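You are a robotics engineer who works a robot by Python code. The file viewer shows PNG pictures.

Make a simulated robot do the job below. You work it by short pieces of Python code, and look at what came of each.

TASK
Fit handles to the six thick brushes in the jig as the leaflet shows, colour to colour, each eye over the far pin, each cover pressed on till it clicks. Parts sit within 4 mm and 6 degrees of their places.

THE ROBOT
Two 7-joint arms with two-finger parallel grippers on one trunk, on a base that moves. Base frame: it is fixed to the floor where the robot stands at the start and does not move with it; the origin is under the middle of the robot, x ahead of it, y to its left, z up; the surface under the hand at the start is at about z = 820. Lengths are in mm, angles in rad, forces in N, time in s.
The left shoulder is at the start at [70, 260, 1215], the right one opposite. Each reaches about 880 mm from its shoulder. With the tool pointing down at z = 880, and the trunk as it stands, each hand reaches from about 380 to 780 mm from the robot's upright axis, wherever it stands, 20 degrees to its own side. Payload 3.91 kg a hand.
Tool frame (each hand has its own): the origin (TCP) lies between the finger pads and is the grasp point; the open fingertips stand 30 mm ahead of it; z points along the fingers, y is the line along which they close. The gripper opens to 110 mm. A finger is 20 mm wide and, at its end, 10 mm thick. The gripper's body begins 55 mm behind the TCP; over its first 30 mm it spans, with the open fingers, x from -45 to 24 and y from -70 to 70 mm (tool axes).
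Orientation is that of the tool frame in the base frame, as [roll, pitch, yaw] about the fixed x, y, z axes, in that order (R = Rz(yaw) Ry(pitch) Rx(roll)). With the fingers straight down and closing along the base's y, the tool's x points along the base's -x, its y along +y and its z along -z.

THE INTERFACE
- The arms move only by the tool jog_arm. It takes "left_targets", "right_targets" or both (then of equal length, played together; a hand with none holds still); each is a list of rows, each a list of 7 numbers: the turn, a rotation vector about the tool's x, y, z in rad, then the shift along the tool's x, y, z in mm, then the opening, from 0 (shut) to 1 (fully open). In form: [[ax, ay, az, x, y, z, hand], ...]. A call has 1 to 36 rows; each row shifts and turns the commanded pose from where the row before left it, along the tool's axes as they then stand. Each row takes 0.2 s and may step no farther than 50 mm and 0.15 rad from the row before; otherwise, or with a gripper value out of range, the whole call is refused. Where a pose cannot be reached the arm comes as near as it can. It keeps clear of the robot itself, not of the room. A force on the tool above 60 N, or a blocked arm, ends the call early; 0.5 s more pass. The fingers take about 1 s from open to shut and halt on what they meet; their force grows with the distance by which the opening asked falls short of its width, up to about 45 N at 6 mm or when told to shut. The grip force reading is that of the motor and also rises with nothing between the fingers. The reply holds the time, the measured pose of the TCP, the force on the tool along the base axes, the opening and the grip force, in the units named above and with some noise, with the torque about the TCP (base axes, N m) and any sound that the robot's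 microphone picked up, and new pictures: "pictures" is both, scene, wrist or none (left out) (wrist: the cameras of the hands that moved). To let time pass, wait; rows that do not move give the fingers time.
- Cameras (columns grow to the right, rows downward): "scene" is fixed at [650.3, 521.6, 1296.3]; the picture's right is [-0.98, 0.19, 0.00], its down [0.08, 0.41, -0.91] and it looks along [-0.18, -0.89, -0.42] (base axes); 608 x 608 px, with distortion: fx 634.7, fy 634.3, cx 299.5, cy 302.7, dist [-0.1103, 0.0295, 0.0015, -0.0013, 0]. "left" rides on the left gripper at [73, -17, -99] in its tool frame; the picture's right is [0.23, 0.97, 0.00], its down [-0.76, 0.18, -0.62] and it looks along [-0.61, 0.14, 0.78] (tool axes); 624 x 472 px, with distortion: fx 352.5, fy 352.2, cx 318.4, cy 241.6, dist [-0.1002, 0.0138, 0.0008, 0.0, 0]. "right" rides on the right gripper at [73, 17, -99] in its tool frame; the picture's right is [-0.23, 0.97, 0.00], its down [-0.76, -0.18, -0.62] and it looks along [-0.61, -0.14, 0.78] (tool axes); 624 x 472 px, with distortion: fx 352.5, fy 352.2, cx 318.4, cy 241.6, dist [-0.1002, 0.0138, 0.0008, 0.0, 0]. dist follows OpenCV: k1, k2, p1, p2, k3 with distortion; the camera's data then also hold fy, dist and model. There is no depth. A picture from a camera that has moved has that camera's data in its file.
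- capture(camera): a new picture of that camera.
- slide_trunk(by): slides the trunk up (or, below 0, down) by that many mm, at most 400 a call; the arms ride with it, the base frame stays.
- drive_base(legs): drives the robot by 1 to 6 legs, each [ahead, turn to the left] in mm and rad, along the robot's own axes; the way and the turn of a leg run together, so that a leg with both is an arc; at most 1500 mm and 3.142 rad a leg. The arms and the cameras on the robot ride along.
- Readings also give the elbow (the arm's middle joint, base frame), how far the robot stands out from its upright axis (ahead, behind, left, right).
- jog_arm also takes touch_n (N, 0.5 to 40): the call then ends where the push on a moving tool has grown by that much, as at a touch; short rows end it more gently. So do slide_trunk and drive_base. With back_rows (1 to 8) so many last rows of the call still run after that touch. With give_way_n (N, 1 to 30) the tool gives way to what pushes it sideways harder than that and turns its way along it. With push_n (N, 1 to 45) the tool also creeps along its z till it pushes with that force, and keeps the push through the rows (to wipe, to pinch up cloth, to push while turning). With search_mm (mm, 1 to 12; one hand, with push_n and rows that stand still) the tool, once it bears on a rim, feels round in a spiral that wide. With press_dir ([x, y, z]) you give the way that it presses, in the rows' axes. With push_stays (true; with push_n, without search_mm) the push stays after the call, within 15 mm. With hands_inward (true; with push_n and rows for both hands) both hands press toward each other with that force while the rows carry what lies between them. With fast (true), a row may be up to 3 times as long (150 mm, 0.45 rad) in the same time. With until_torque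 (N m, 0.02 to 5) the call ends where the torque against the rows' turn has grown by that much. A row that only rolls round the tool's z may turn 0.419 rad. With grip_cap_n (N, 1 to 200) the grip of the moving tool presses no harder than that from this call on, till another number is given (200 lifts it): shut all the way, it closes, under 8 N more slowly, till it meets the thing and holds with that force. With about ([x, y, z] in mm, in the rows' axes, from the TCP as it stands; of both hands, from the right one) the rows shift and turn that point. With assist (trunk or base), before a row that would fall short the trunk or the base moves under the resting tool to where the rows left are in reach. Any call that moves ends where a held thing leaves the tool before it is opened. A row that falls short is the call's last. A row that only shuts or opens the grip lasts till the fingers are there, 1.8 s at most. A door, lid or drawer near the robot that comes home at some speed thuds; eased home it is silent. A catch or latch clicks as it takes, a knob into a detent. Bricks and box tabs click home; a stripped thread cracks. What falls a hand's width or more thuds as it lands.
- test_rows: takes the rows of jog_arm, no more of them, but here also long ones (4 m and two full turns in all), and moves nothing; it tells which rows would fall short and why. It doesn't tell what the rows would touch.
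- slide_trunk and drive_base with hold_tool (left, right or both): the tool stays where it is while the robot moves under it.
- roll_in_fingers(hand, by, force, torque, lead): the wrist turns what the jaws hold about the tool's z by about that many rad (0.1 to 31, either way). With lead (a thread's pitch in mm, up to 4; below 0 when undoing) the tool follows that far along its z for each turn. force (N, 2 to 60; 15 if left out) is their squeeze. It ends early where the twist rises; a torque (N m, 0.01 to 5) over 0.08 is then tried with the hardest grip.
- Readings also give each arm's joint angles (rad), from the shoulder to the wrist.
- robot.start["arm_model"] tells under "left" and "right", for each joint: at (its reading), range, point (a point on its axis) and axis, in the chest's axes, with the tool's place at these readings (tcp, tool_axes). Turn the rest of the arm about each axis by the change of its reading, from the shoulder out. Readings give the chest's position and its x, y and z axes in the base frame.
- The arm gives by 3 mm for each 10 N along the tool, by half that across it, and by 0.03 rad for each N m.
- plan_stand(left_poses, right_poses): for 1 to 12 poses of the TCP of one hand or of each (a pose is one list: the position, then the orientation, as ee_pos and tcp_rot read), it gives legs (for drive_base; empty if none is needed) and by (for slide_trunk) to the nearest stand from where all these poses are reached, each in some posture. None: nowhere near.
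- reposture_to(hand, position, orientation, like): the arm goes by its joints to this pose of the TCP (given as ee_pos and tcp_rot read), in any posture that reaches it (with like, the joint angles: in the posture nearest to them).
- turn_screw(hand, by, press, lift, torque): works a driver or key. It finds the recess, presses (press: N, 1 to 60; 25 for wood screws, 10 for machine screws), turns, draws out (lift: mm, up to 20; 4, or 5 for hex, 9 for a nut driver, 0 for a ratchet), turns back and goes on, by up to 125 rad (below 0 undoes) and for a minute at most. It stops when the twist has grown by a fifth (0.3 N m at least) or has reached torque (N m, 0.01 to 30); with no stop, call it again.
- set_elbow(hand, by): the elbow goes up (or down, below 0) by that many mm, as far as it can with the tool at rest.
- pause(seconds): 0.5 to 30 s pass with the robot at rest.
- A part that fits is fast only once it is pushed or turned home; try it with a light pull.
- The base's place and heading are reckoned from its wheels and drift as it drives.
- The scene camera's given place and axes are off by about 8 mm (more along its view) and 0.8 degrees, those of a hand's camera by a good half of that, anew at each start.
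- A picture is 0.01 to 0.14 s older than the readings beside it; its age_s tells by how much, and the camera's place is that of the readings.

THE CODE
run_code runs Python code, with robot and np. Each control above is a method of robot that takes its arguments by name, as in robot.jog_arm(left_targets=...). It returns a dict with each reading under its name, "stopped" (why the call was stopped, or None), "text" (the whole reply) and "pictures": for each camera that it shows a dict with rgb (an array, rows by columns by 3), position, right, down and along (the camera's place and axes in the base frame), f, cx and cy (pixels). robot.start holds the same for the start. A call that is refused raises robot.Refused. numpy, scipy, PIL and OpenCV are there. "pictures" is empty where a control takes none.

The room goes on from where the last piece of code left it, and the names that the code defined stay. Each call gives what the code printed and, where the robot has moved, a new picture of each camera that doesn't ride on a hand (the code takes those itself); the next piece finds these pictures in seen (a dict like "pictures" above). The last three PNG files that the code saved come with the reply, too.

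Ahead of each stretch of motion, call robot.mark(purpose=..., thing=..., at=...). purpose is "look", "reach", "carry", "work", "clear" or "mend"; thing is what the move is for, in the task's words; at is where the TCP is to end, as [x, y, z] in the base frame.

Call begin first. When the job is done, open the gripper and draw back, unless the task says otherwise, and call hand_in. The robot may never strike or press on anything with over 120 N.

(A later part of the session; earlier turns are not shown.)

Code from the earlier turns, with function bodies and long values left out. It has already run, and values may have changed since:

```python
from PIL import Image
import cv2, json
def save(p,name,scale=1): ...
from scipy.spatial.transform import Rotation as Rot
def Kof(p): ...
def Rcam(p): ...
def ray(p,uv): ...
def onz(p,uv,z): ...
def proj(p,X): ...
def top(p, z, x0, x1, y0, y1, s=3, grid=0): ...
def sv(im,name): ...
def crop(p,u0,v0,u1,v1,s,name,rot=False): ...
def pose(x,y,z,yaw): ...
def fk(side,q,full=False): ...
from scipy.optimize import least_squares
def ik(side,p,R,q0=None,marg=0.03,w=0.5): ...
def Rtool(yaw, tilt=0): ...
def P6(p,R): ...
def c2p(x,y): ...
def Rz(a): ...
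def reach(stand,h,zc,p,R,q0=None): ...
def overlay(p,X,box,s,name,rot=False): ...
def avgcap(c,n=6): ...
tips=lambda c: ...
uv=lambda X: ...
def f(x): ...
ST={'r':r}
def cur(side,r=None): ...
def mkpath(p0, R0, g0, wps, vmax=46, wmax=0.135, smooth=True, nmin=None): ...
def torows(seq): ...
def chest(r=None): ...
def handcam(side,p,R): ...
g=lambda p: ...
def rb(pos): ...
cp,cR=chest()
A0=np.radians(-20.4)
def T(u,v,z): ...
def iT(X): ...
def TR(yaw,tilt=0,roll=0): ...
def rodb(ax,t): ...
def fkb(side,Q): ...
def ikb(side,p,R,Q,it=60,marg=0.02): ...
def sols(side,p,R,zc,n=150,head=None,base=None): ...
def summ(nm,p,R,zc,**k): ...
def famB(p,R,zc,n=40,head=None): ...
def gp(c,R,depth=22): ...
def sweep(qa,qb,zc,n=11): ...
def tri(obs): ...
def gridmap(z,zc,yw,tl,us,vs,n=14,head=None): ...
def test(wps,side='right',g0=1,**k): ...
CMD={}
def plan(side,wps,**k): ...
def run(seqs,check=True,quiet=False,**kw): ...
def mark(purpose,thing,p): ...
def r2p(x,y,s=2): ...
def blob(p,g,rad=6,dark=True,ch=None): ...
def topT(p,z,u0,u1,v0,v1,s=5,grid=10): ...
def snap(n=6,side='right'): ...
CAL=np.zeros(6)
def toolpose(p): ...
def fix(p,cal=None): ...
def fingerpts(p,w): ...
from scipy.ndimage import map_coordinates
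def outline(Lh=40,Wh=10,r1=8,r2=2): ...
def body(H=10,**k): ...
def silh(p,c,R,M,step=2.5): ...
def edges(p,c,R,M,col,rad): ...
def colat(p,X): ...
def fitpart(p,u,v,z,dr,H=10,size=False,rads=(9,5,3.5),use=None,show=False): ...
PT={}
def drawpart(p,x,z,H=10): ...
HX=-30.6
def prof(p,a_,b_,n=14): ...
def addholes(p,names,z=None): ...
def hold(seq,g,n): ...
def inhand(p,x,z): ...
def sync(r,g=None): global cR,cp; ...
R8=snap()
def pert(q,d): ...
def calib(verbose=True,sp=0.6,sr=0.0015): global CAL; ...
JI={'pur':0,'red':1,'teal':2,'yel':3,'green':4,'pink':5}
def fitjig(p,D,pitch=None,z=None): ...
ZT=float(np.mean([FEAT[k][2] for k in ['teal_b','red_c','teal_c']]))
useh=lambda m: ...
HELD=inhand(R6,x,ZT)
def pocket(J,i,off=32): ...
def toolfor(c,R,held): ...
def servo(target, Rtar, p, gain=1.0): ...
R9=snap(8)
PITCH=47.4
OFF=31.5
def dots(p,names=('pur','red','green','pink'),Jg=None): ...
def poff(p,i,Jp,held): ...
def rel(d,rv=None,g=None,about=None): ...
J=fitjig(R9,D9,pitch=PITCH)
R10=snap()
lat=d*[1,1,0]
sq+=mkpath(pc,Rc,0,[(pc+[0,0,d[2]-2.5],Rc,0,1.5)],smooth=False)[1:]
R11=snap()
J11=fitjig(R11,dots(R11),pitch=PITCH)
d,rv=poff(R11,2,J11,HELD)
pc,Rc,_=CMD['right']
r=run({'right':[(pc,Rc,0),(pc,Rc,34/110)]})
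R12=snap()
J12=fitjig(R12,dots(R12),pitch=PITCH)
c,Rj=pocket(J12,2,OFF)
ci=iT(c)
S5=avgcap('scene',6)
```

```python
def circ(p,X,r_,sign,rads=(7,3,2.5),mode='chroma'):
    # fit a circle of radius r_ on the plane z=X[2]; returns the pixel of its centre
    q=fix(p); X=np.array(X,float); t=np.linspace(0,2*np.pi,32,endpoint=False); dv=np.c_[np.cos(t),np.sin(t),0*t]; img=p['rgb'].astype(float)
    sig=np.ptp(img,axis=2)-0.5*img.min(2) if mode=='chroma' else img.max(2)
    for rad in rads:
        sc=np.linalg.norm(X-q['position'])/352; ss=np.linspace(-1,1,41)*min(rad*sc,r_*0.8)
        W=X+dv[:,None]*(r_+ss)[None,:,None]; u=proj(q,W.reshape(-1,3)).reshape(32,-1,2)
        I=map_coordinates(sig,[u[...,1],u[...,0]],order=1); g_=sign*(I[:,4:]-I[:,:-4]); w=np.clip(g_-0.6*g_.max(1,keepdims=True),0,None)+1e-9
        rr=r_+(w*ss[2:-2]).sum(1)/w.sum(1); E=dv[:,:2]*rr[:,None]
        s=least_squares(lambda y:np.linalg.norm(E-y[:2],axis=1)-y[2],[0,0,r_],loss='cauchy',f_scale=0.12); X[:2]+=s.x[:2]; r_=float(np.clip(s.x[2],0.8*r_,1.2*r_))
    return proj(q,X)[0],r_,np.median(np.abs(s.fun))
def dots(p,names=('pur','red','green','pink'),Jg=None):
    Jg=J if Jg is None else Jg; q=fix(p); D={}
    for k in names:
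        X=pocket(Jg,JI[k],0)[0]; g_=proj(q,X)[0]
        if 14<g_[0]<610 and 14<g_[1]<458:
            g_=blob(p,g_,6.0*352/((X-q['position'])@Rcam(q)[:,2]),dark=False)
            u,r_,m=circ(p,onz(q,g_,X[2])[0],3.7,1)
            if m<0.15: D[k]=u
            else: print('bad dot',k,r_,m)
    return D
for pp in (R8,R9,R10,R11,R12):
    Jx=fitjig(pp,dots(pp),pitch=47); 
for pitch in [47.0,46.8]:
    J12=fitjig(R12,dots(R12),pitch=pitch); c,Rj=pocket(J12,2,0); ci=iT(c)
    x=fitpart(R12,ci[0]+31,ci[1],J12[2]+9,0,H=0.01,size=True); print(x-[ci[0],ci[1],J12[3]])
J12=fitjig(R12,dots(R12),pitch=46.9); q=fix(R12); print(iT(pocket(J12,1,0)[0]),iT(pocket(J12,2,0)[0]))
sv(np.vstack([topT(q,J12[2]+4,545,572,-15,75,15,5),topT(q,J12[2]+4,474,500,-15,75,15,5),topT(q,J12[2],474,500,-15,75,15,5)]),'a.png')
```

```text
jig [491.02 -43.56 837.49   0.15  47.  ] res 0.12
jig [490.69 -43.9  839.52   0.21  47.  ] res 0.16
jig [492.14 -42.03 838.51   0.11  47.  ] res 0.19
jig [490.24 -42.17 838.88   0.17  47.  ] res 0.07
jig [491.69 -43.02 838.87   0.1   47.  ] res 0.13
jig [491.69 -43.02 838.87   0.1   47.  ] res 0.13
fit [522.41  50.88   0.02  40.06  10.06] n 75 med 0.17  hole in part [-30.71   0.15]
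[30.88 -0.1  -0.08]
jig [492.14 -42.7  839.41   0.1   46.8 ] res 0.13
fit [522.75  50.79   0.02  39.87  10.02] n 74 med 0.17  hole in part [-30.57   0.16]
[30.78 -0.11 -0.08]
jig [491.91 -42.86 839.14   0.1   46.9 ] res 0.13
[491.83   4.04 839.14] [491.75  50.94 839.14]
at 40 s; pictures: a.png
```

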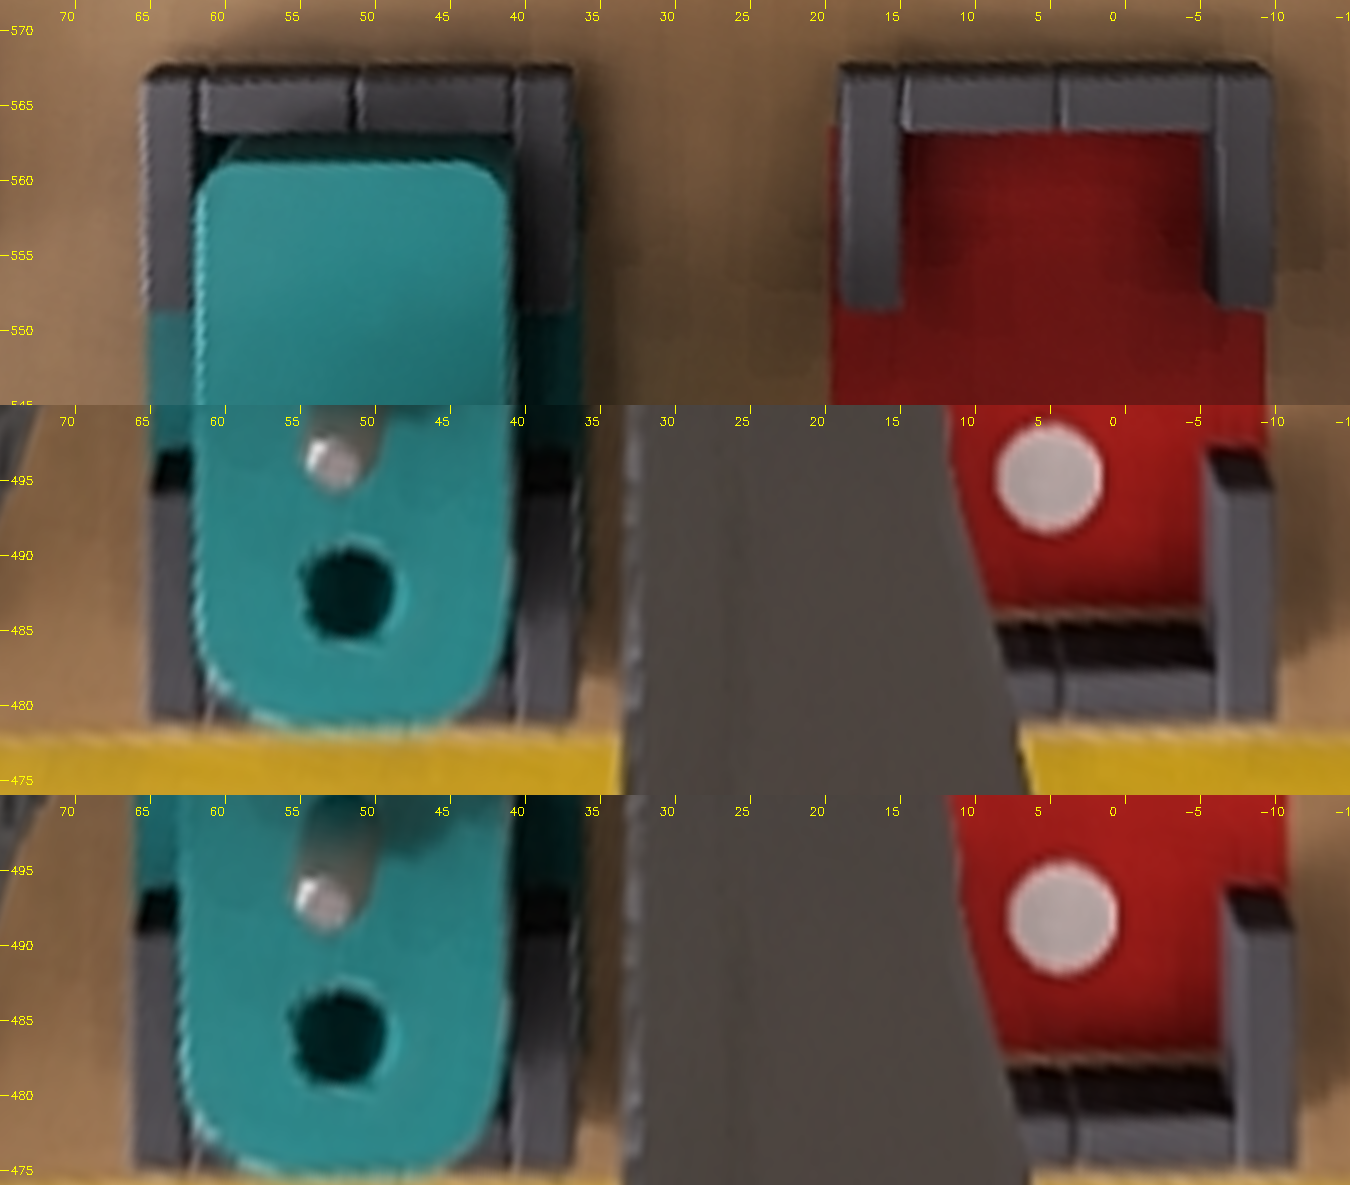

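```python
PITCH=47.0; OFF=31.0; J=np.array([491.2,-42.9,838.7,0.14,47.0])
LM={'dot_'+k:np.array([0,i*47.0,0]) for k,i in JI.items()}
def tojig(Jp,X): return Rz(A0+np.radians(Jp[3])).T@(X-T(*Jp[:3]))
def fromjig(Jp,x): return T(*Jp[:3])+Rz(A0+np.radians(Jp[3]))@np.array(x,float)
def holepx(p,X):
    q=fix(p); g_=proj(q,X)[0]; g_=blob(p,g_,4.8*352/((X-q['position'])@Rcam(q)[:,2]))
    return circ(p,onz(q,g_,X[2])[0],2.9,1,mode='max')
J12=fitjig(R12,dots(R12),pitch=47)
u_,r_,m_=holepx(R12,fromjig(J12,[0,94,9])); LM['hole_teal']=tojig(J12,onz(fix(R12),u_,J12[2]+9)[0]); del LM['dot_teal']; print(LM['hole_teal'],r_,m_)
BASE={'teal':np.array([30.88,93.9,-0.08])}
def route(wps_list,**k):
    for wps in wps_list:
        sq=plan('right',wps,**k)
        if len(sq)-1>36: print('long',len(sq)); continue
        t=robot.test_rows(right_targets=torows(sq))['text']; print(len(sq)-1,t[:150])
        if 'every' in t: return sq
x=PT['pink_b']; Rg=TR(x[2]+180); pg=T(x[0],x[1],ZT-7+30); g38=38/110
pc,Rc,gc=CMD['right']
up=(pc+[0,0,32],None,None,16)
sq=route([[up,(T(575,-60,920),Rg,g38),(T(820,-640,920),Rg,g38),(pg+[0,0,32],Rg,g38,30)],
          [up,(T(650,-120,922),Rg,g38),(T(745,-340,920),Rg,g38),(T(820,-640,915),Rg,g38),(pg+[0,0,32],Rg,g38,30)]])
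mark('reach','pink handle half with pins',pg)
r=run({'right':sq})
R13=snap(); crop(R13,0,0,624,472,2,'a.png',True)
x=fitpart(R13,x[0],x[1],ZT,x[2],H=0.01,size=True)
```

```text
jig [491.69 -43.02 838.87   0.1   47.  ] res 0.13
[ 0.13 94.03  9.  ] 2.9040254577740607 0.05134800239981052
23 every row is in reach
right 23 rows t 44.9 at [ 848.4 -705.   888.5] err [ 0.1 -3.1 -3.1] [ 0.09  0.11 -0.14] F [ 0.1 -0.3  0.5] grip 38.5 0.0 q [ 1.4   1.42 -2.09  0.64 -1.08  0.52 -1.59] el [ 646. -578. 1227.] chest 1254.9
  | right joints allow a turn about the tool's z of: [4.887, -1.571]
fit [ 848.74 -703.59   -0.7    39.92   10.11] n 83 med 0.11  hole in part [-30.71   0.14]
at 45 s; pictures: scene, a.png
```

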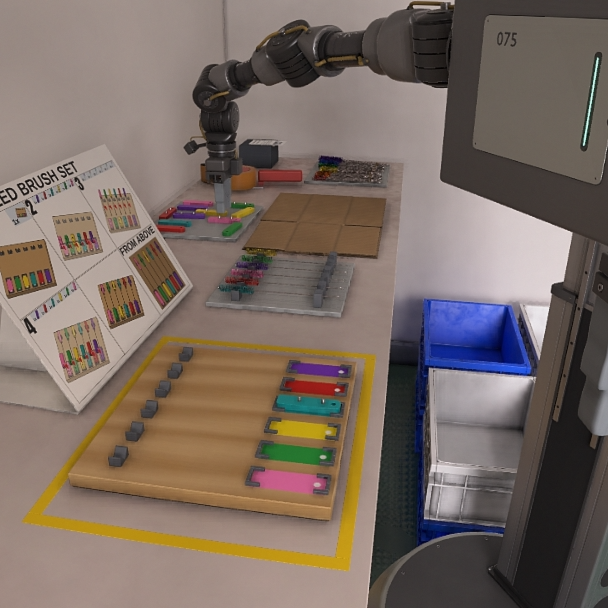

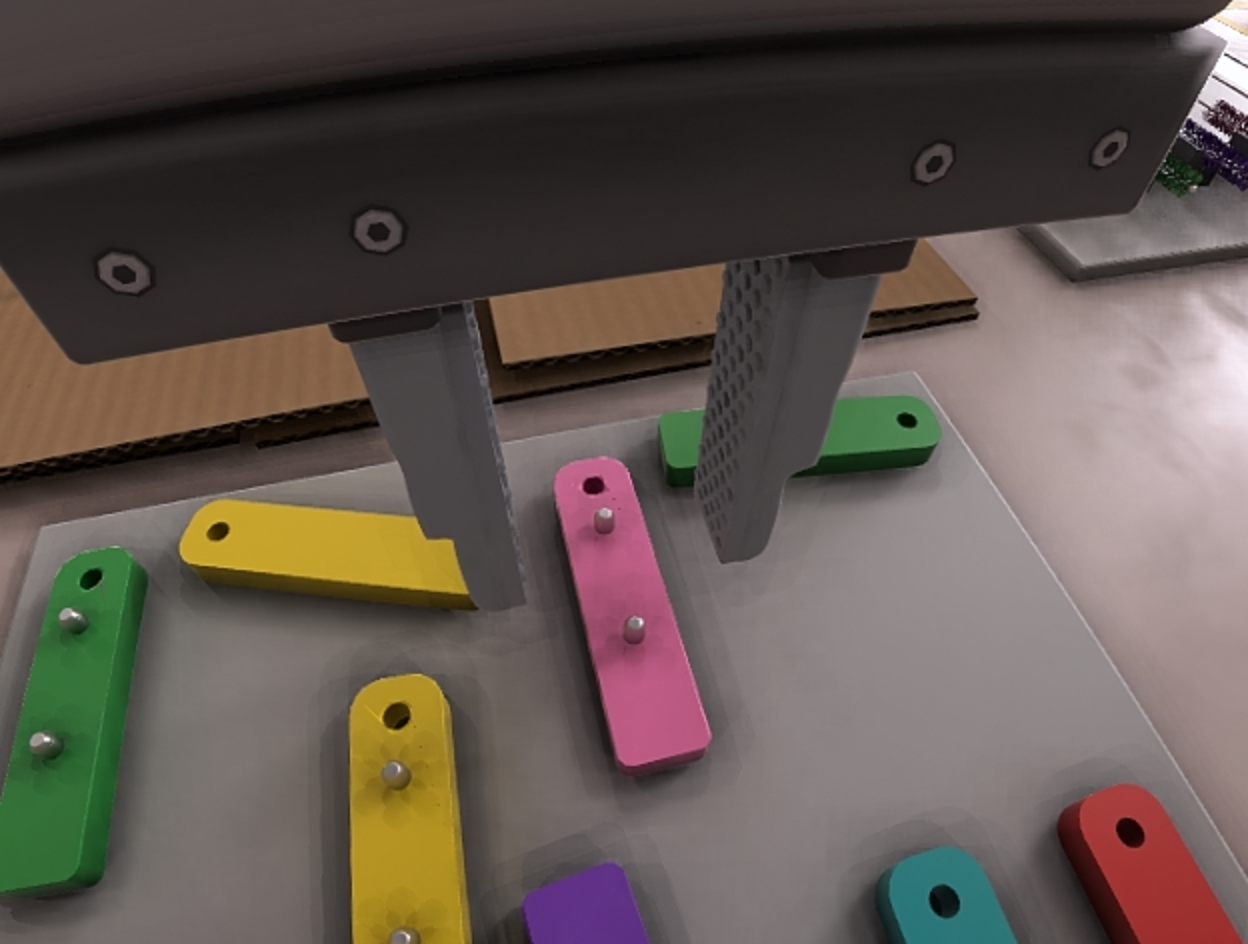

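```python
addholes(R13,['red_c','teal_c','green_c','pink_b']); CALold=CAL.copy(); s=calib(verbose=False,sp=0.8,sr=0.002)
def fit4(p,g_,z,use=None,rads=(9,5,3.5),quiet=False):
    q=fix(p); x=np.array([g_[0],g_[1],g_[2],z]); M=body(0.01)
    pose=lambda x:(T(x[0],x[1],x[3]),Rz(A0+np.radians(x[2])))
    c,R=pose(x); col=colat(q,np.array([(i,j,0) for i in range(-30,36,5) for j in(-5,0,5)])@R.T+c)
    for rad in rads:
        c,R=pose(x); m,e,n=edges(q,c,R,M,col,rad)
        if use is not None: k=use(m); m,e,n=m[k],e[k],n[k]
        def f(y):
            c,R=pose(y); return np.r_[((proj(q,m@R.T+c)-e)*n).sum(1),(y[3]-z)*0.15]
        s=least_squares(f,x,loss='cauchy',f_scale=0.6); x=s.x
    if not quiet: print('fit4',x,'n',len(m),'med',np.median(np.abs(s.fun[:-1])).round(2))
    return x
for k,g_ in {'yel_b':(897,-757,-2),'green_b':(845,-835,0),'yel_c':(823,-762,70)}.items():
    hp=iT(onz(fix(R13),r2p(*{'yel_b':(397,715),'green_b':(91,579),'yel_c':(218,531)}[k]),ZT)[0]); e_=iT(onz(fix(R13),r2p(*{'yel_b':(412,944),'green_b':(42,878),'yel_c':(425,554)}[k]),ZT)[0])
    dv=(e_-hp)/np.linalg.norm(e_-hp); c_=hp+30.7*dv; print(k,c_,np.degrees(np.arctan2(dv[1],dv[0])))
    PT[k]=fitpart(R13,c_[0],c_[1],ZT,np.degrees(np.arctan2(dv[1],dv[0])),H=0.01)
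x4=fit4(R13,PT['pink_b'],ZT)
def resync(p):
    t,Rt=toolpose(p); CMD['right']=(t,Rt,CMD['right'][2])
def grasp_pose(x4,tilt=0,flip=180,dx=0,clear=2.0):
    R=TR(x4[2]+flip,tilt); c=T(x4[0],x4[1],x4[3])+Rz(A0+np.radians(x4[2]))[:,0]*dx
    tip=c+[0,0,-9+clear+10*abs(np.sin(np.radians(tilt)))]; return tip-30*R[:,2],R
resync(R13); pg,Rg=grasp_pose(x4); print(iT(pg),iT(pg-CMD['right'][0]))
sq=plan('right',[(pg,Rg,34/110)],vmax=10)
r=run({'right':hold(hold(sq,34/110,1),0,1)})
R14=snap(); crop(R14,150,30,470,330,3,'a.png',True)
xh=fit4(R14,x4[:3],x4[3],use=lambda m:(m[:,0]>14)|(m[:,1]>5)&(m[:,0]<-12)|(m[:,0]<-33)&(m[:,1]>-1)); HELD=inhand(R14,xh,xh[3])
```

```text
red_c [ 0.8 -2.3]; teal_c [ 1.5 -2.8]; green_c [ 1.8 -1.3]; pink_b [ 2.3 -1.7]; 
rot deg [0.07 0.41 0.08] pos [2.15 0.22 3.4 ] pad [ 9.64 29.96 55.27] sd [0.22 0.23 0.17 0.45 0.36 0.77] rms 0.38040520431826785
yel_b [ 897.56 -757.97  836.63] -1.2227335681038989
fit [ 898.14 -757.82   -1.87   40.     10.7 ] n 46 med 0.11  hole in part [-30.97  -0.52]
green_b [ 846.77 -831.43  836.63] 1.2720769627031439
fit [ 847.   -832.56   -0.97   40.     10.01] n 45 med 0.21  hole in part [-30.95   0.01]
yel_c [ 819.47 -771.35  836.63] 69.67478879900933
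fit [ 819.48 -771.23   70.24   40.     10.  ] n 59 med 0.05  hole in part [-30.6    0.12]
fit4 [ 848.87 -703.61   -0.75  837.18] n 85 med 0.24
[ 848.87 -703.61  860.18] [ -1.18   1.97 -29.  ]
right 6 rows t 46.8 at [ 847.2 -702.4  859.7] err [-1.7  1.3 -0.5] [ 0.09  0.11 -0.28] F [-0.   0.1 -0.5] grip 18.4 44.8 q [ 1.25  1.39 -2.08  0.65 -0.95  0.58 -1.48] el [ 651. -574. 1209.] chest 1254.9
  | right joints allow a turn about the tool's z of: [4.887, -1.571]
fit4 [ 847.15 -701.66   -1.03  836.98] n 51 med 0.27
in hand [-1.68 -0.36 23.46] x-axis [ 1.  0. -0.] z [-0. -0. -1.]
at 47 s; pictures: scene, a.png
```

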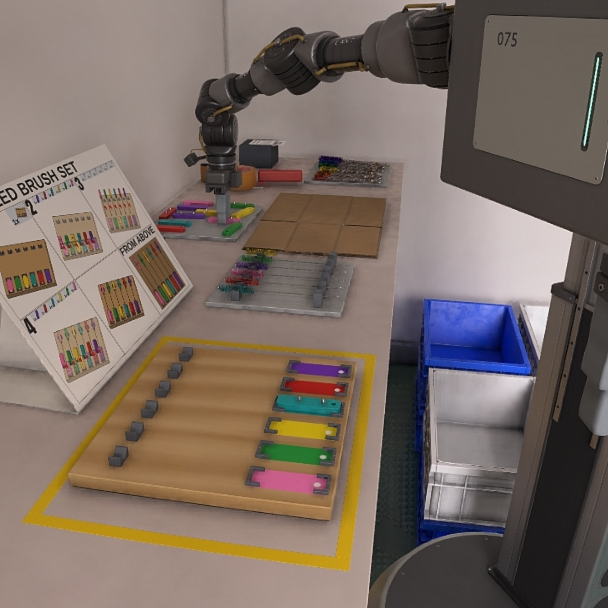

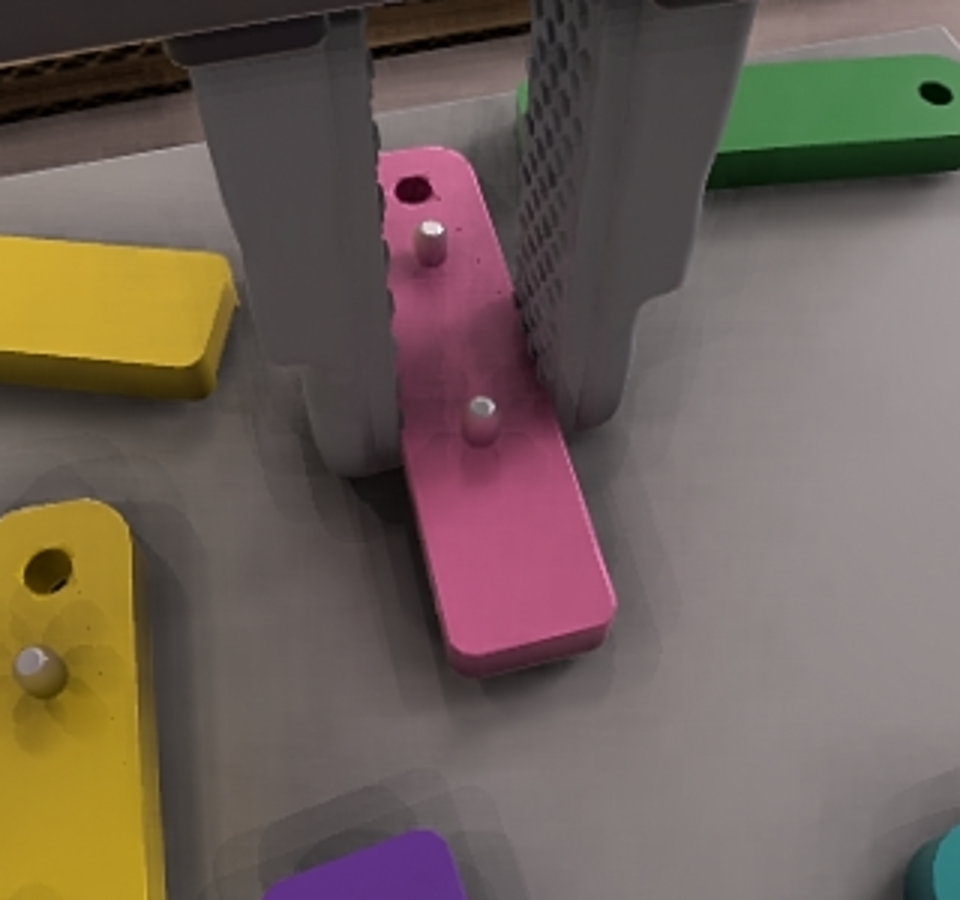

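```python
def showheld(p,held,name,s=7,pad=12):
    q=fix(p); t,Rt=toolpose(p); c=t+Rt@held[0]; R=Rt@held[1]
    m,_=silh(q,c,R,body(0.01),3); th_=np.linspace(0,6.28,10); m=np.r_[m,np.c_[HX+2.9*np.cos(th_),2.9*np.sin(th_),0*th_],[[40,y,-9] for y in(-7,0,7)]]
    X=m@R.T+c; u=proj(q,X); lo=np.maximum(u.min(0)-pad,0).astype(int); hi=np.minimum(u.max(0)+pad,[623,471]).astype(int)
    im=np.array(Image.fromarray(p['rgb'][lo[1]:hi[1],lo[0]:hi[0]]).resize((int((hi[0]-lo[0])*s),int((hi[1]-lo[1])*s)),Image.BICUBIC))
    for a_,b_ in u: cv2.circle(im,(int(round((a_-lo[0]+0.5)*s-0.5)),int(round((b_-lo[1]+0.5)*s-0.5))),1,(255,255,255),-1)
    im=np.ascontiguousarray(im[::-1,::-1])
    if name: sv(im,name)
    return im
showheld(R14,HELD,'a.png',6)
u_,r_,m_=holepx(R14,T(*xh[:2],xh[3])+Rz(A0+np.radians(xh[2]))@[HX,0,0]); print(Rz(A0+np.radians(xh[2])).T@(onz(fix(R14),u_,xh[3])[0]-T(*xh[:2],xh[3])),r_,m_)
```

```text
[-30.74  -0.05   0.  ] 2.8850178385628213 0.053750869846308946
at 47 s; pictures: a.png
```

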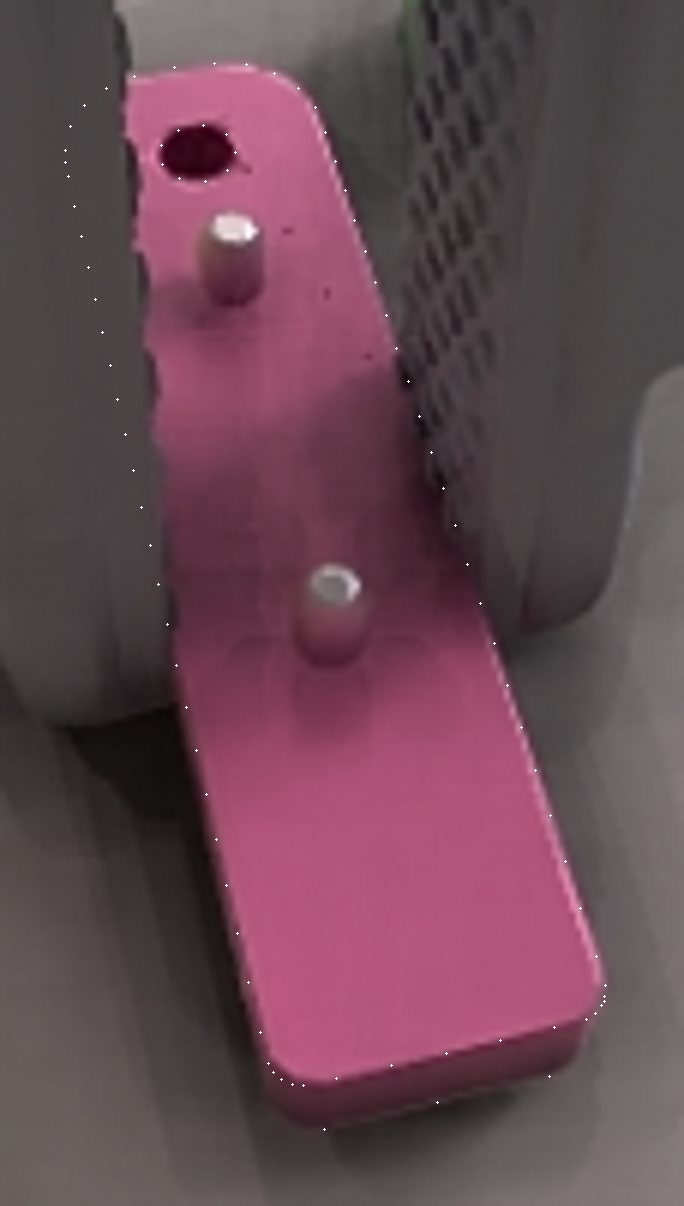

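```python
def jigfit(p,names=None,skip=(),held=None,quiet=False,Jg=None):
    q=fix(p); Jg=J if Jg is None else Jg; t,Rt=toolpose(p); obs={}
    for k,x in LM.items():
        if (names and k not in names) or k.split('_')[1] in skip: continue
        X=fromjig(Jg,x); g_=proj(q,X)[0]
        if not(16<g_[0]<608 and 16<g_[1]<456): continue
        # hidden by a finger or the body?
        o=Rt.T@(q['position']-t); dd=Rt.T@(X-t)-o; Pz=o+np.linspace(0,1,200)[:,None]*dd; w=ST['r']['right_grip_width']/2
        if np.any((np.abs(Pz[:,0])<12)&(np.abs(Pz[:,1])>w-2.5)&(np.abs(Pz[:,1])<w+np.where(Pz[:,2]<8,17.5,12.5))&(Pz[:,2]<32)) or np.any((Pz[:,0]<26)&(Pz[:,2]<-53)&(np.abs(Pz[:,1])<72)): continue
        if k.startswith('dot'):
            g_=blob(p,g_,6.0*352/((X-q['position'])@Rcam(q)[:,2]),dark=False); u,r_,m=circ(p,onz(q,g_,X[2])[0],3.7,1); ok=m<0.15 and abs(r_-3.7)<0.35
        else: u,r_,m=holepx(p,X); ok=m<0.2 and abs(r_-2.9)<0.35
        if ok: obs[k]=u
        elif not quiet: print('bad',k,round(r_,2),round(m,2))
    Xs=np.array([LM[k] for k in obs]); px=np.array(list(obs.values()))
    def f(x): return np.r_[(proj(q,T(*x[:3])+Xs@Rz(A0+np.radians(x[3])).T)-px).ravel()/0.15,(x[2]-J[2])/1.0,(x[3]-J[3])/0.15]
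    s=least_squares(f,Jg[:4]); print('jig',s.x,list(obs),'res px',(np.abs(s.fun[:-2]).max()*0.15).round(2)); return np.r_[s.x,47.0]
def togo(p,Jp,tgt,held):
    # tgt: x,y (jig axes), yaw deg, top height over the jig floor
    t,Rt=toolpose(p); c=fromjig(Jp,[tgt[0],tgt[1],tgt[3]]); Rj=Rz(A0+np.radians(Jp[3]+tgt[2]))
    d=c-(t+Rt@held[0]); rv=Rot.from_matrix(Rj@(Rt@held[1]).T).as_rotvec(); print('to go',iT(d),'turn',np.degrees(iT(rv))); return d,rv
def carry_to(tgt,held,h,lift=34,zc_=920,vias=((820,-640),(575,-60))):
    pt,Rt=toolfor(fromjig(J,[tgt[0],tgt[1],tgt[3]]),Rz(A0+np.radians(J[3]+tgt[2])),held)
    pc,Rc,gc=CMD['right']; a_=iT(pc); b_=iT(pt); dv=(b_-a_)*[1,1,0]; dv/=np.linalg.norm(dv)
    def at(s): return Rc@Rot.from_rotvec(s*Rot.from_matrix(Rc.T@Rt).as_rotvec()).as_matrix()
    up=(pc+[0,0,lift],Rc,0,16); p1=a_+70*dv; p2=b_-50*dv; end=[(pt+[0,0,h+14],Rt,0,25),(pt+[0,0,h],Rt,0,10)]
    zb=b_[2]+48
    opts=[[up,(T(p1[0],p1[1],zc_),at(0.1),0),(T(p2[0],p2[1],zb),Rt,0)]+end,
          [up,(T(p1[0],p1[1],zc_),at(0.1),0),(T(745,-340,zc_),at(0.55),0),(T(max(p2[0],600),p2[1],zb),Rt,0)]+end,
          [up,(T(780,-600,zc_-10),at(0.2),0),(T(740,-340,zc_-10),at(0.55),0),(T(max(p2[0],600),p2[1],zb),Rt,0)]+end]
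    return route(opts),pt
resync(R14)
tgt=(31.0,5*47,0,9)
sq,pt=carry_to(tgt,HELD,16)
if sq:
    mark('carry','pink handle half with pins',pt)
    r=run({'right':hold(sq,0,1)})
    R15=snap(); crop(R15,0,0,624,472,2,'a.png',True); Jp=jigfit(R15,skip=('pink',)); d,rv=togo(R15,Jp,tgt,HELD); showheld(R15,HELD,'b.png',5)
```

```text
30 every row is in reach
right 31 rows t 53.3 at [517.  190.2 887. ] err [-6.4 -1.5 -0.1] [-0.02 -0.11  0.36] F [-0.2  0.2 -0.6] grip 18.4 44.5 q [ 1.56 -0.25 -1.98  1.28 -1.18  0.1   0.58] el [ 598.  -14. 1244.] chest 1258.3
  | right joints allow a turn about the tool's z of: [2.443, -3.84]
jig [491.43 -42.24 838.45   0.14] ['dot_yel', 'dot_green'] res px 0.01
to go [  5.5    1.47 -14.97] turn [ 0.07  0.19 -0.17]
at 53 s; pictures: scene, a.png, b.png
```

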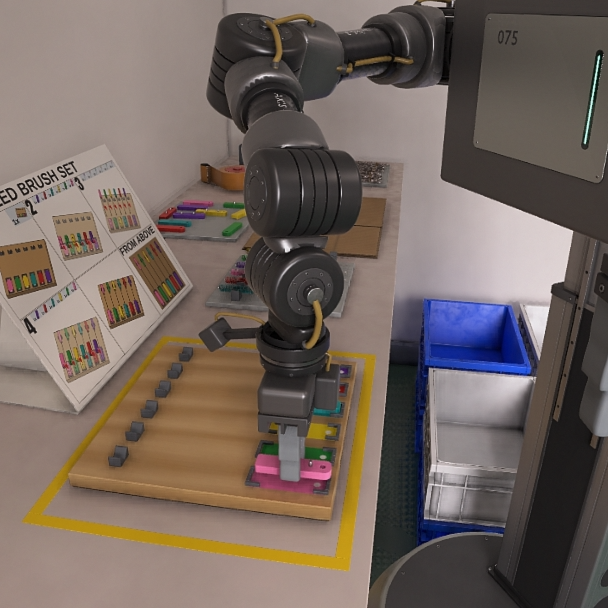

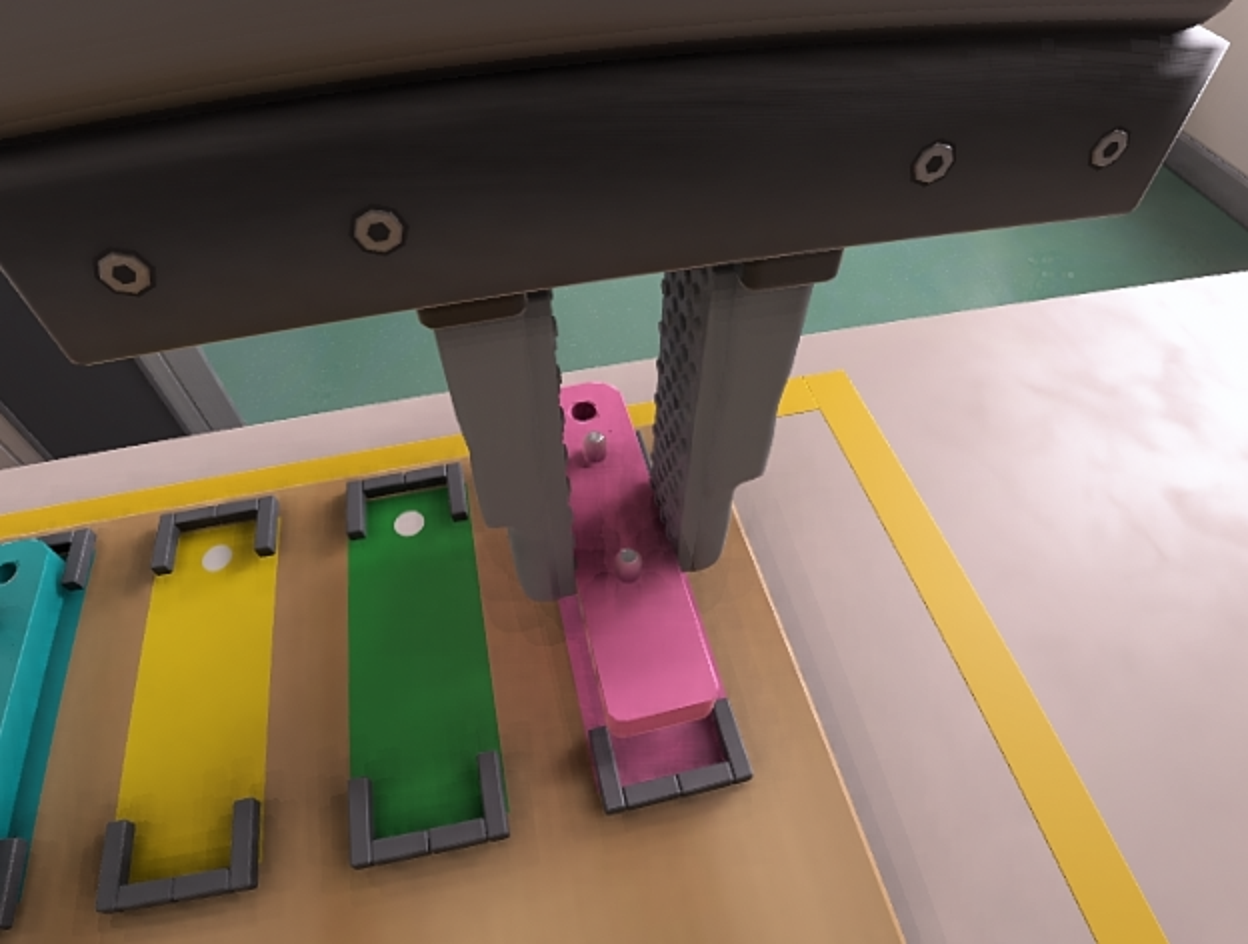

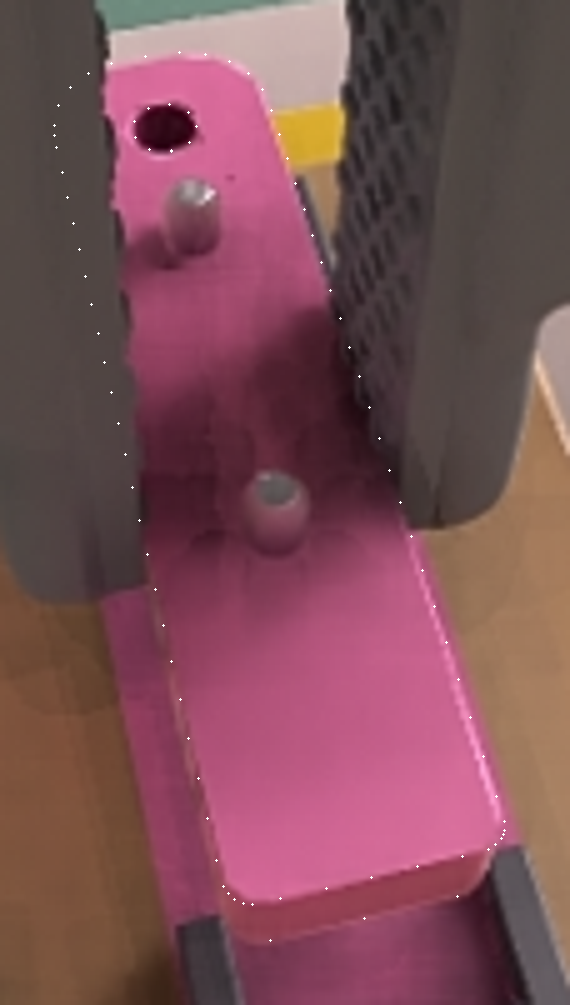

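```python
def resync(p,gain=0.25):
    t,Rt=toolpose(p); pm,Rm=cur('right'); pc,Rc,gc=CMD['right']
    rv=(Rot.from_matrix(Rt@Rc.T).as_rotvec()+Rot.from_matrix(Rm@Rc.T).as_rotvec())/2
    CMD['right']=(t,Rot.from_rotvec(gain*rv).as_matrix()@Rc,gc)
def run(seqs,check=True,quiet=False,**kw):
    rows={s:torows(q) for s,q in seqs.items()}; n=max(len(v) for v in rows.values())
    for s in rows:
        while len(rows[s])<n: rows[s].append([0,0,0,0,0,0,rows[s][-1][6]])
    assert n<=36,n
    args={s+'_targets':v for s,v in rows.items()}
    if check:
        t=robot.test_rows(**args)['text']
        if 'every row is in reach' not in t or 'short' in t: raise RuntimeError('NOT RUN: '+t)
    r=robot.jog_arm(**args,**kw); ST['r']=r
    for s,q in seqs.items():
        pm,Rm=cur(s,r)
        if r['stopped']:
            k=int(np.argmin([np.linalg.norm(w[0]-pm) for w in q])); CMD[s]=(pm,q[k][1],q[k][2])
        else: CMD[s]=q[-1]
        if not quiet: print(s,n,'rows t',r['time'],'at',iT(pm).round(1),'err',iT(pm-q[-1][0]).round(1),np.degrees(iT(Rot.from_matrix(Rm@q[-1][1].T).as_rotvec())).round(2),'F',iT(r[s+'_contact_force']).round(1),'grip',r[s+'_grip_width'],r[s+'_grip_force'],'q',np.array(r[s+'_joint angles']),'el',iT(r[s+'_elbow']).round(),'chest',r['chest position'][2])
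    extra=[l for l in r['text'].split('\n') if not l.startswith(('time','left_','right_','trunk travel','robot x','stands out','chest ','stops so far','right joints allow','left joints allow'))]
    if extra: print('  |',' | '.join(extra))
    return r
def holeinhand(p,held):
    t,Rt=toolpose(p); c=t+Rt@held[0]; R=Rt@held[1]; X=c+R@[HX,0,0]; u_,r_,m_=holepx(p,X); q=fix(p); dd=ray(q,u_)[0]
    Xh=q['position']+dd*((c-q['position'])@R[:,2])/(dd@R[:,2]); return R.T@(Xh-c)
def showpocket(p,Jp,i,held,name):
    q=fix(p); t,Rt=toolpose(p); cj=tojig(Jp,t+Rt@held[0]); Rp=Rt@held[1]; ci=iT(fromjig(Jp,[31,47*i,4])); s=14
    u0,u1,v0,v1=ci[0]+22,ci[0]+50,ci[1]-20,ci[1]+20
    im=topT(q,Jp[2]+4,u0,u1,v0,v1,s,0); o=np.c_[outline(),np.zeros(24)]@Rp.T+t+Rt@held[0]; o=iT(o)
    cv2.polylines(im,[np.c_[(v1-o[:,1])*s,(u1-o[:,0])*s].round().astype(np.int32)],True,(255,255,255),1)
    if name: sv(im,name)
    return im
h0=holeinhand(R14,HELD); h1=holeinhand(R15,HELD); print(h0,h1)
HELD=(HELD[0]+HELD[1]@(h1-h0),HELD[1])
resync(R15,1.0); d,rv=togo(R15,Jp,tgt,HELD)
r=run({'right':hold(plan('right',[rel(d+[0,0,6.5],rv*[0,0,1],0,HELD[0])],vmax=4),0,1)})
R16=snap(); Jp=jigfit(R16,skip=('pink',)); d,rv=togo(R16,Jp,tgt,HELD); showpocket(R16,Jp,5,HELD,'a.png')
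```

```text
[-30.74  -0.05   0.  ] [-30.58  -0.04  -0.  ]
to go [  5.34   1.46 -14.97] turn [ 0.07  0.19 -0.17]
right 5 rows t 54.4 at [523.2 191.3 878.7] err [-0.1 -1.2  1.3] [-0.1  -0.08  0.26] F [ 0.  -0.1 -0.1] grip 18.4 44.7 q [ 1.54 -0.26 -2.    1.25 -1.16  0.1   0.56] el [ 597.  -17. 1231.] chest 1258.2
jig [491.37 -43.09 839.4    0.11] ['dot_yel', 'dot_green'] res px 0.03
to go [-0.37  0.79 -5.79] turn [ 0.19  0.11 -0.21]
at 54 s; pictures: scene, a.png
```

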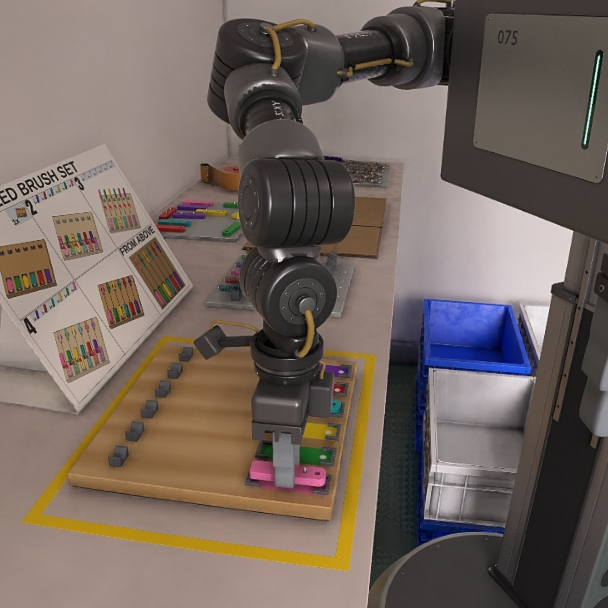

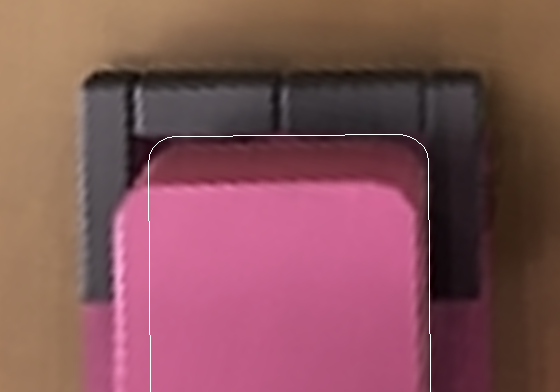

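```python
def insert(d,rv,held,extra=2.5,touch=4):
    sq=plan('right',[rel(d*[1,1,0],rv*[0,0,1],0,held[0])],smooth=False)
    sq=hold(sq,0,1); pc,Rc,_=sq[-1]
    sq+=mkpath(pc,Rc,0,[(pc+[0,0,d[2]-extra],Rc,0,1.6)],smooth=False)[1:]
    return run({'right':sq},touch_n=touch)
r=insert(d,rv,HELD)
R17=snap(); Jp=jigfit(R17,skip=('pink',)); d,rv=togo(R17,Jp,tgt,HELD); showpocket(R17,Jp,5,HELD,'a.png'); print(holeinhand(R17,HELD))
```

```text
right 8 rows t 56.7 at [522.  192.4 871.2] err [-1.  -0.8  2.1] [0.02 0.04 0.47] F [-0.6  0.2  1.6] grip 18.4 45.3 q [ 1.53 -0.26 -2.    1.24 -1.16  0.1   0.55] el [ 595.  -13. 1231.] chest 1258.2
  | stopped in row 8 (right hand): the force on the tool changed by as much as was asked; the commanded pose now lies on the row's line, as far along as the tool got
jig [491.28 -42.9  837.96   0.09] ['dot_yel', 'dot_green'] res px 0.03
to go [ 0.06 -0.36 -0.08] turn [ 0.17  0.14 -0.14]
[-30.76  -0.     0.  ]
at 57 s; pictures: scene, a.png
```

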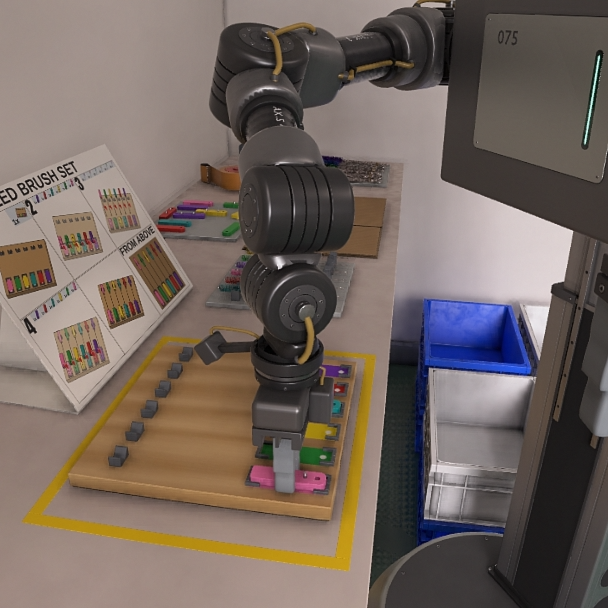

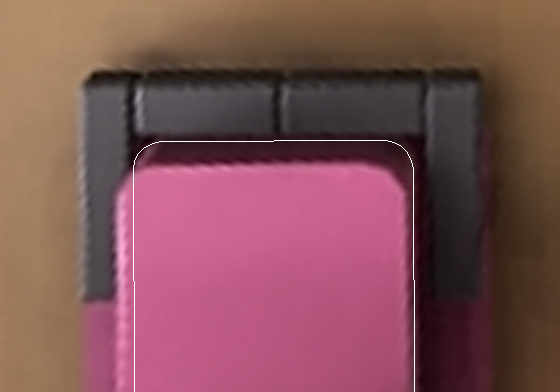

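```python
def release(col,what,g=34/110):
    pc,Rc,g0=CMD['right']; mark('clear',what,pc+[0,0,40])
    run({'right':[(pc,Rc,g0),(pc,Rc,g)]},quiet=True)
    return snap()
def regbase(p,col):
    i=JI[col]; Jp=jigfit(p,skip=(col,)); c=iT(fromjig(Jp,[31,47*i,9]))
    u_,r_,m_=holepx(p,fromjig(Jp,[0.2,47*i,9])); h=tojig(Jp,onz(fix(p),u_,Jp[2]+9)[0]); print('hole',h-[0,47*i,0],r_,m_)
    LM['hole_'+col]=h; LM.pop('dot_'+col,None)
    x=fit4(p,(c[0],c[1],Jp[3]),c[2],rads=(3,2.5)); b=tojig(Jp,T(x[0],x[1],x[3])); print('base in jig',b-[31,47*i,9],x[2]-Jp[3])
    crop(p,200,40,430,320,3.5,'a.png',True)
R18=release('pink','pink handle half with pins'); regbase(R18,'pink')
def goto_tray(pg,Rg,g,h=32,zc_=920,lift=32):
    pc,Rc,gc=CMD['right']; a_=iT(pc); b_=iT(pg); dv=(b_-a_)*[1,1,0]; dv/=np.linalg.norm(dv)
    def at(s): return Rc@Rot.from_rotvec(s*Rot.from_matrix(Rc.T@Rg).as_rotvec()).as_matrix()
    up=(pc+[0,0,lift],Rc,None,16); p1=a_+70*dv; p2=b_-60*dv; end=[(pg+[0,0,h],Rg,g,30)]
    zz=max(zc_,a_[2]+lift+8)
    return route([[up,(T(p1[0],p1[1],zz),at(0.05),g),(T(p2[0],p2[1],zc_),Rg,g)]+end,
      [up,(T(p1[0],p1[1],zz),at(0.05),g),(T(745,-340,zc_),at(0.5),g),(T(p2[0],p2[1],zc_),Rg,g)]+end,
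      [up,(T(p1[0],p1[1],zz),at(0.05),g),(T(740,-340,zc_-10),at(0.4),g),(T(780,-600,zc_-10),at(0.8),g),(T(p2[0],p2[1],zc_-10),Rg,g)]+end])
x=PT['yel_b']; TL=-18
pg,Rg=grasp_pose((x[0],x[1],x[2],ZT),TL)
print(famB(pg,Rg,cp[2])[0][:2])
sq=goto_tray(pg,Rg,g38)
```

```text
jig [491.24 -42.88 837.95   0.08] ['dot_yel', 'dot_green'] res px 0.04
hole [0.2  0.25 9.  ] 2.8900652609343846 0.07708825207303738
fit4 [521.64 192.41   0.35 846.7 ] n 74 med 0.26
base in jig [-0.27  0.25 -0.26] 0.27035240589294607
[[ 0.91  1.47 -1.89  0.65 -0.41  0.6  -1.23]
 [ 1.3   1.47 -2.49  0.7  -0.18  0.63 -1.01]]
28 every row is in reach
at 58 s; pictures: scene, a.png
```

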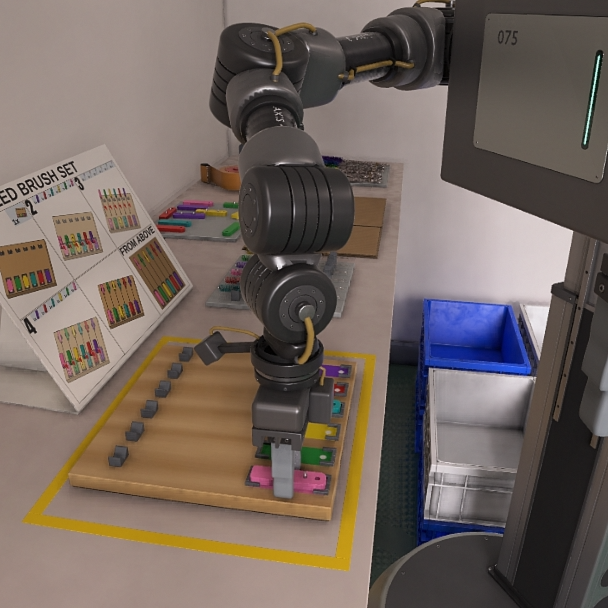

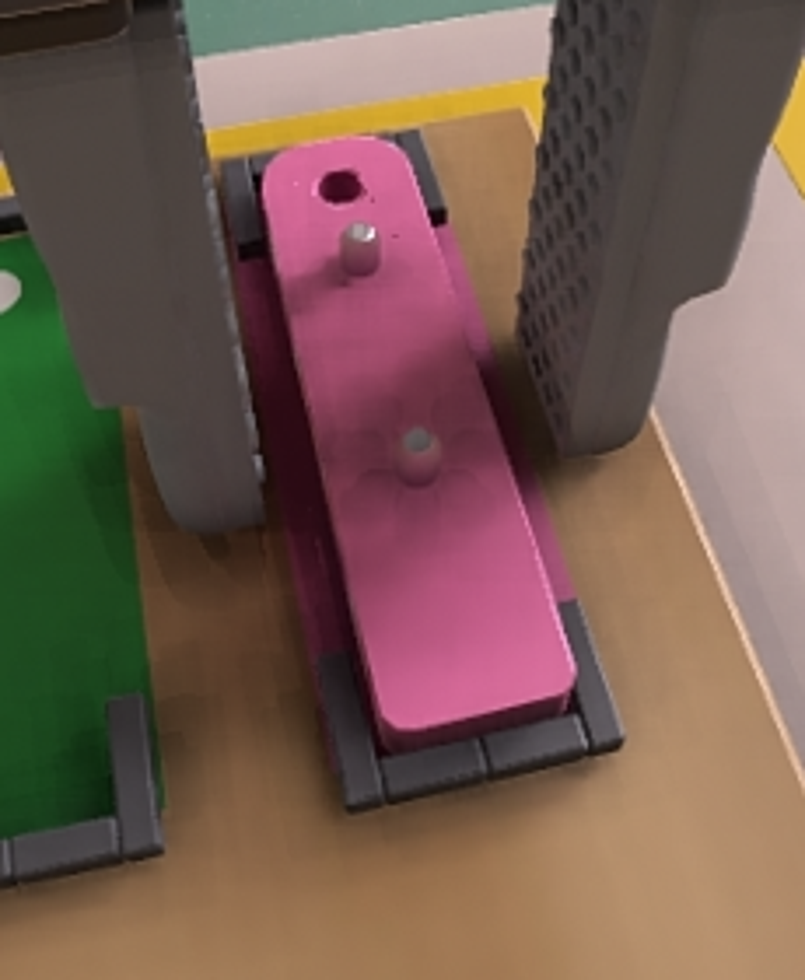

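```python
TL=-14
pg,Rg=grasp_pose((x[0],x[1],x[2],ZT),TL); print(famB(pg,Rg,cp[2])[0][:2])
sq=goto_tray(pg,Rg,g38)
mark('reach','yellow handle half with pins',pg)
r=run({'right':sq})
R19=snap(); crop(R19,0,0,624,472,2,'a.png',True)
x4=fit4(R19,PT['yel_b'],ZT,rads=(12,6,3.5)); resync(R19); pg,Rg=grasp_pose(x4,TL,clear=1.8); print(iT(pg-CMD['right'][0]))
```

```text
[[ 1.05  1.4  -2.18  0.52 -0.36  0.74 -1.13]
 [ 1.2   1.4  -2.48  0.58 -0.17  0.75 -0.94]]
28 every row is in reach
right 28 rows t 63.6 at [ 892.8 -758.7  894.2] err [ 2.  -1.1  1. ] [ 0.09 -0.1  -0.17] F [0.3 0.5 0.1] grip 38.0 0.0 q [ 1.29  1.43 -2.25  0.54 -0.57  0.72 -1.31] el [ 636. -586. 1216.] chest 1256.3
fit4 [ 896.4  -757.26   -1.98  836.07] n 85 med 0.18
[ -3.01   0.87 -32.53]
at 64 s; pictures: scene, a.png
```

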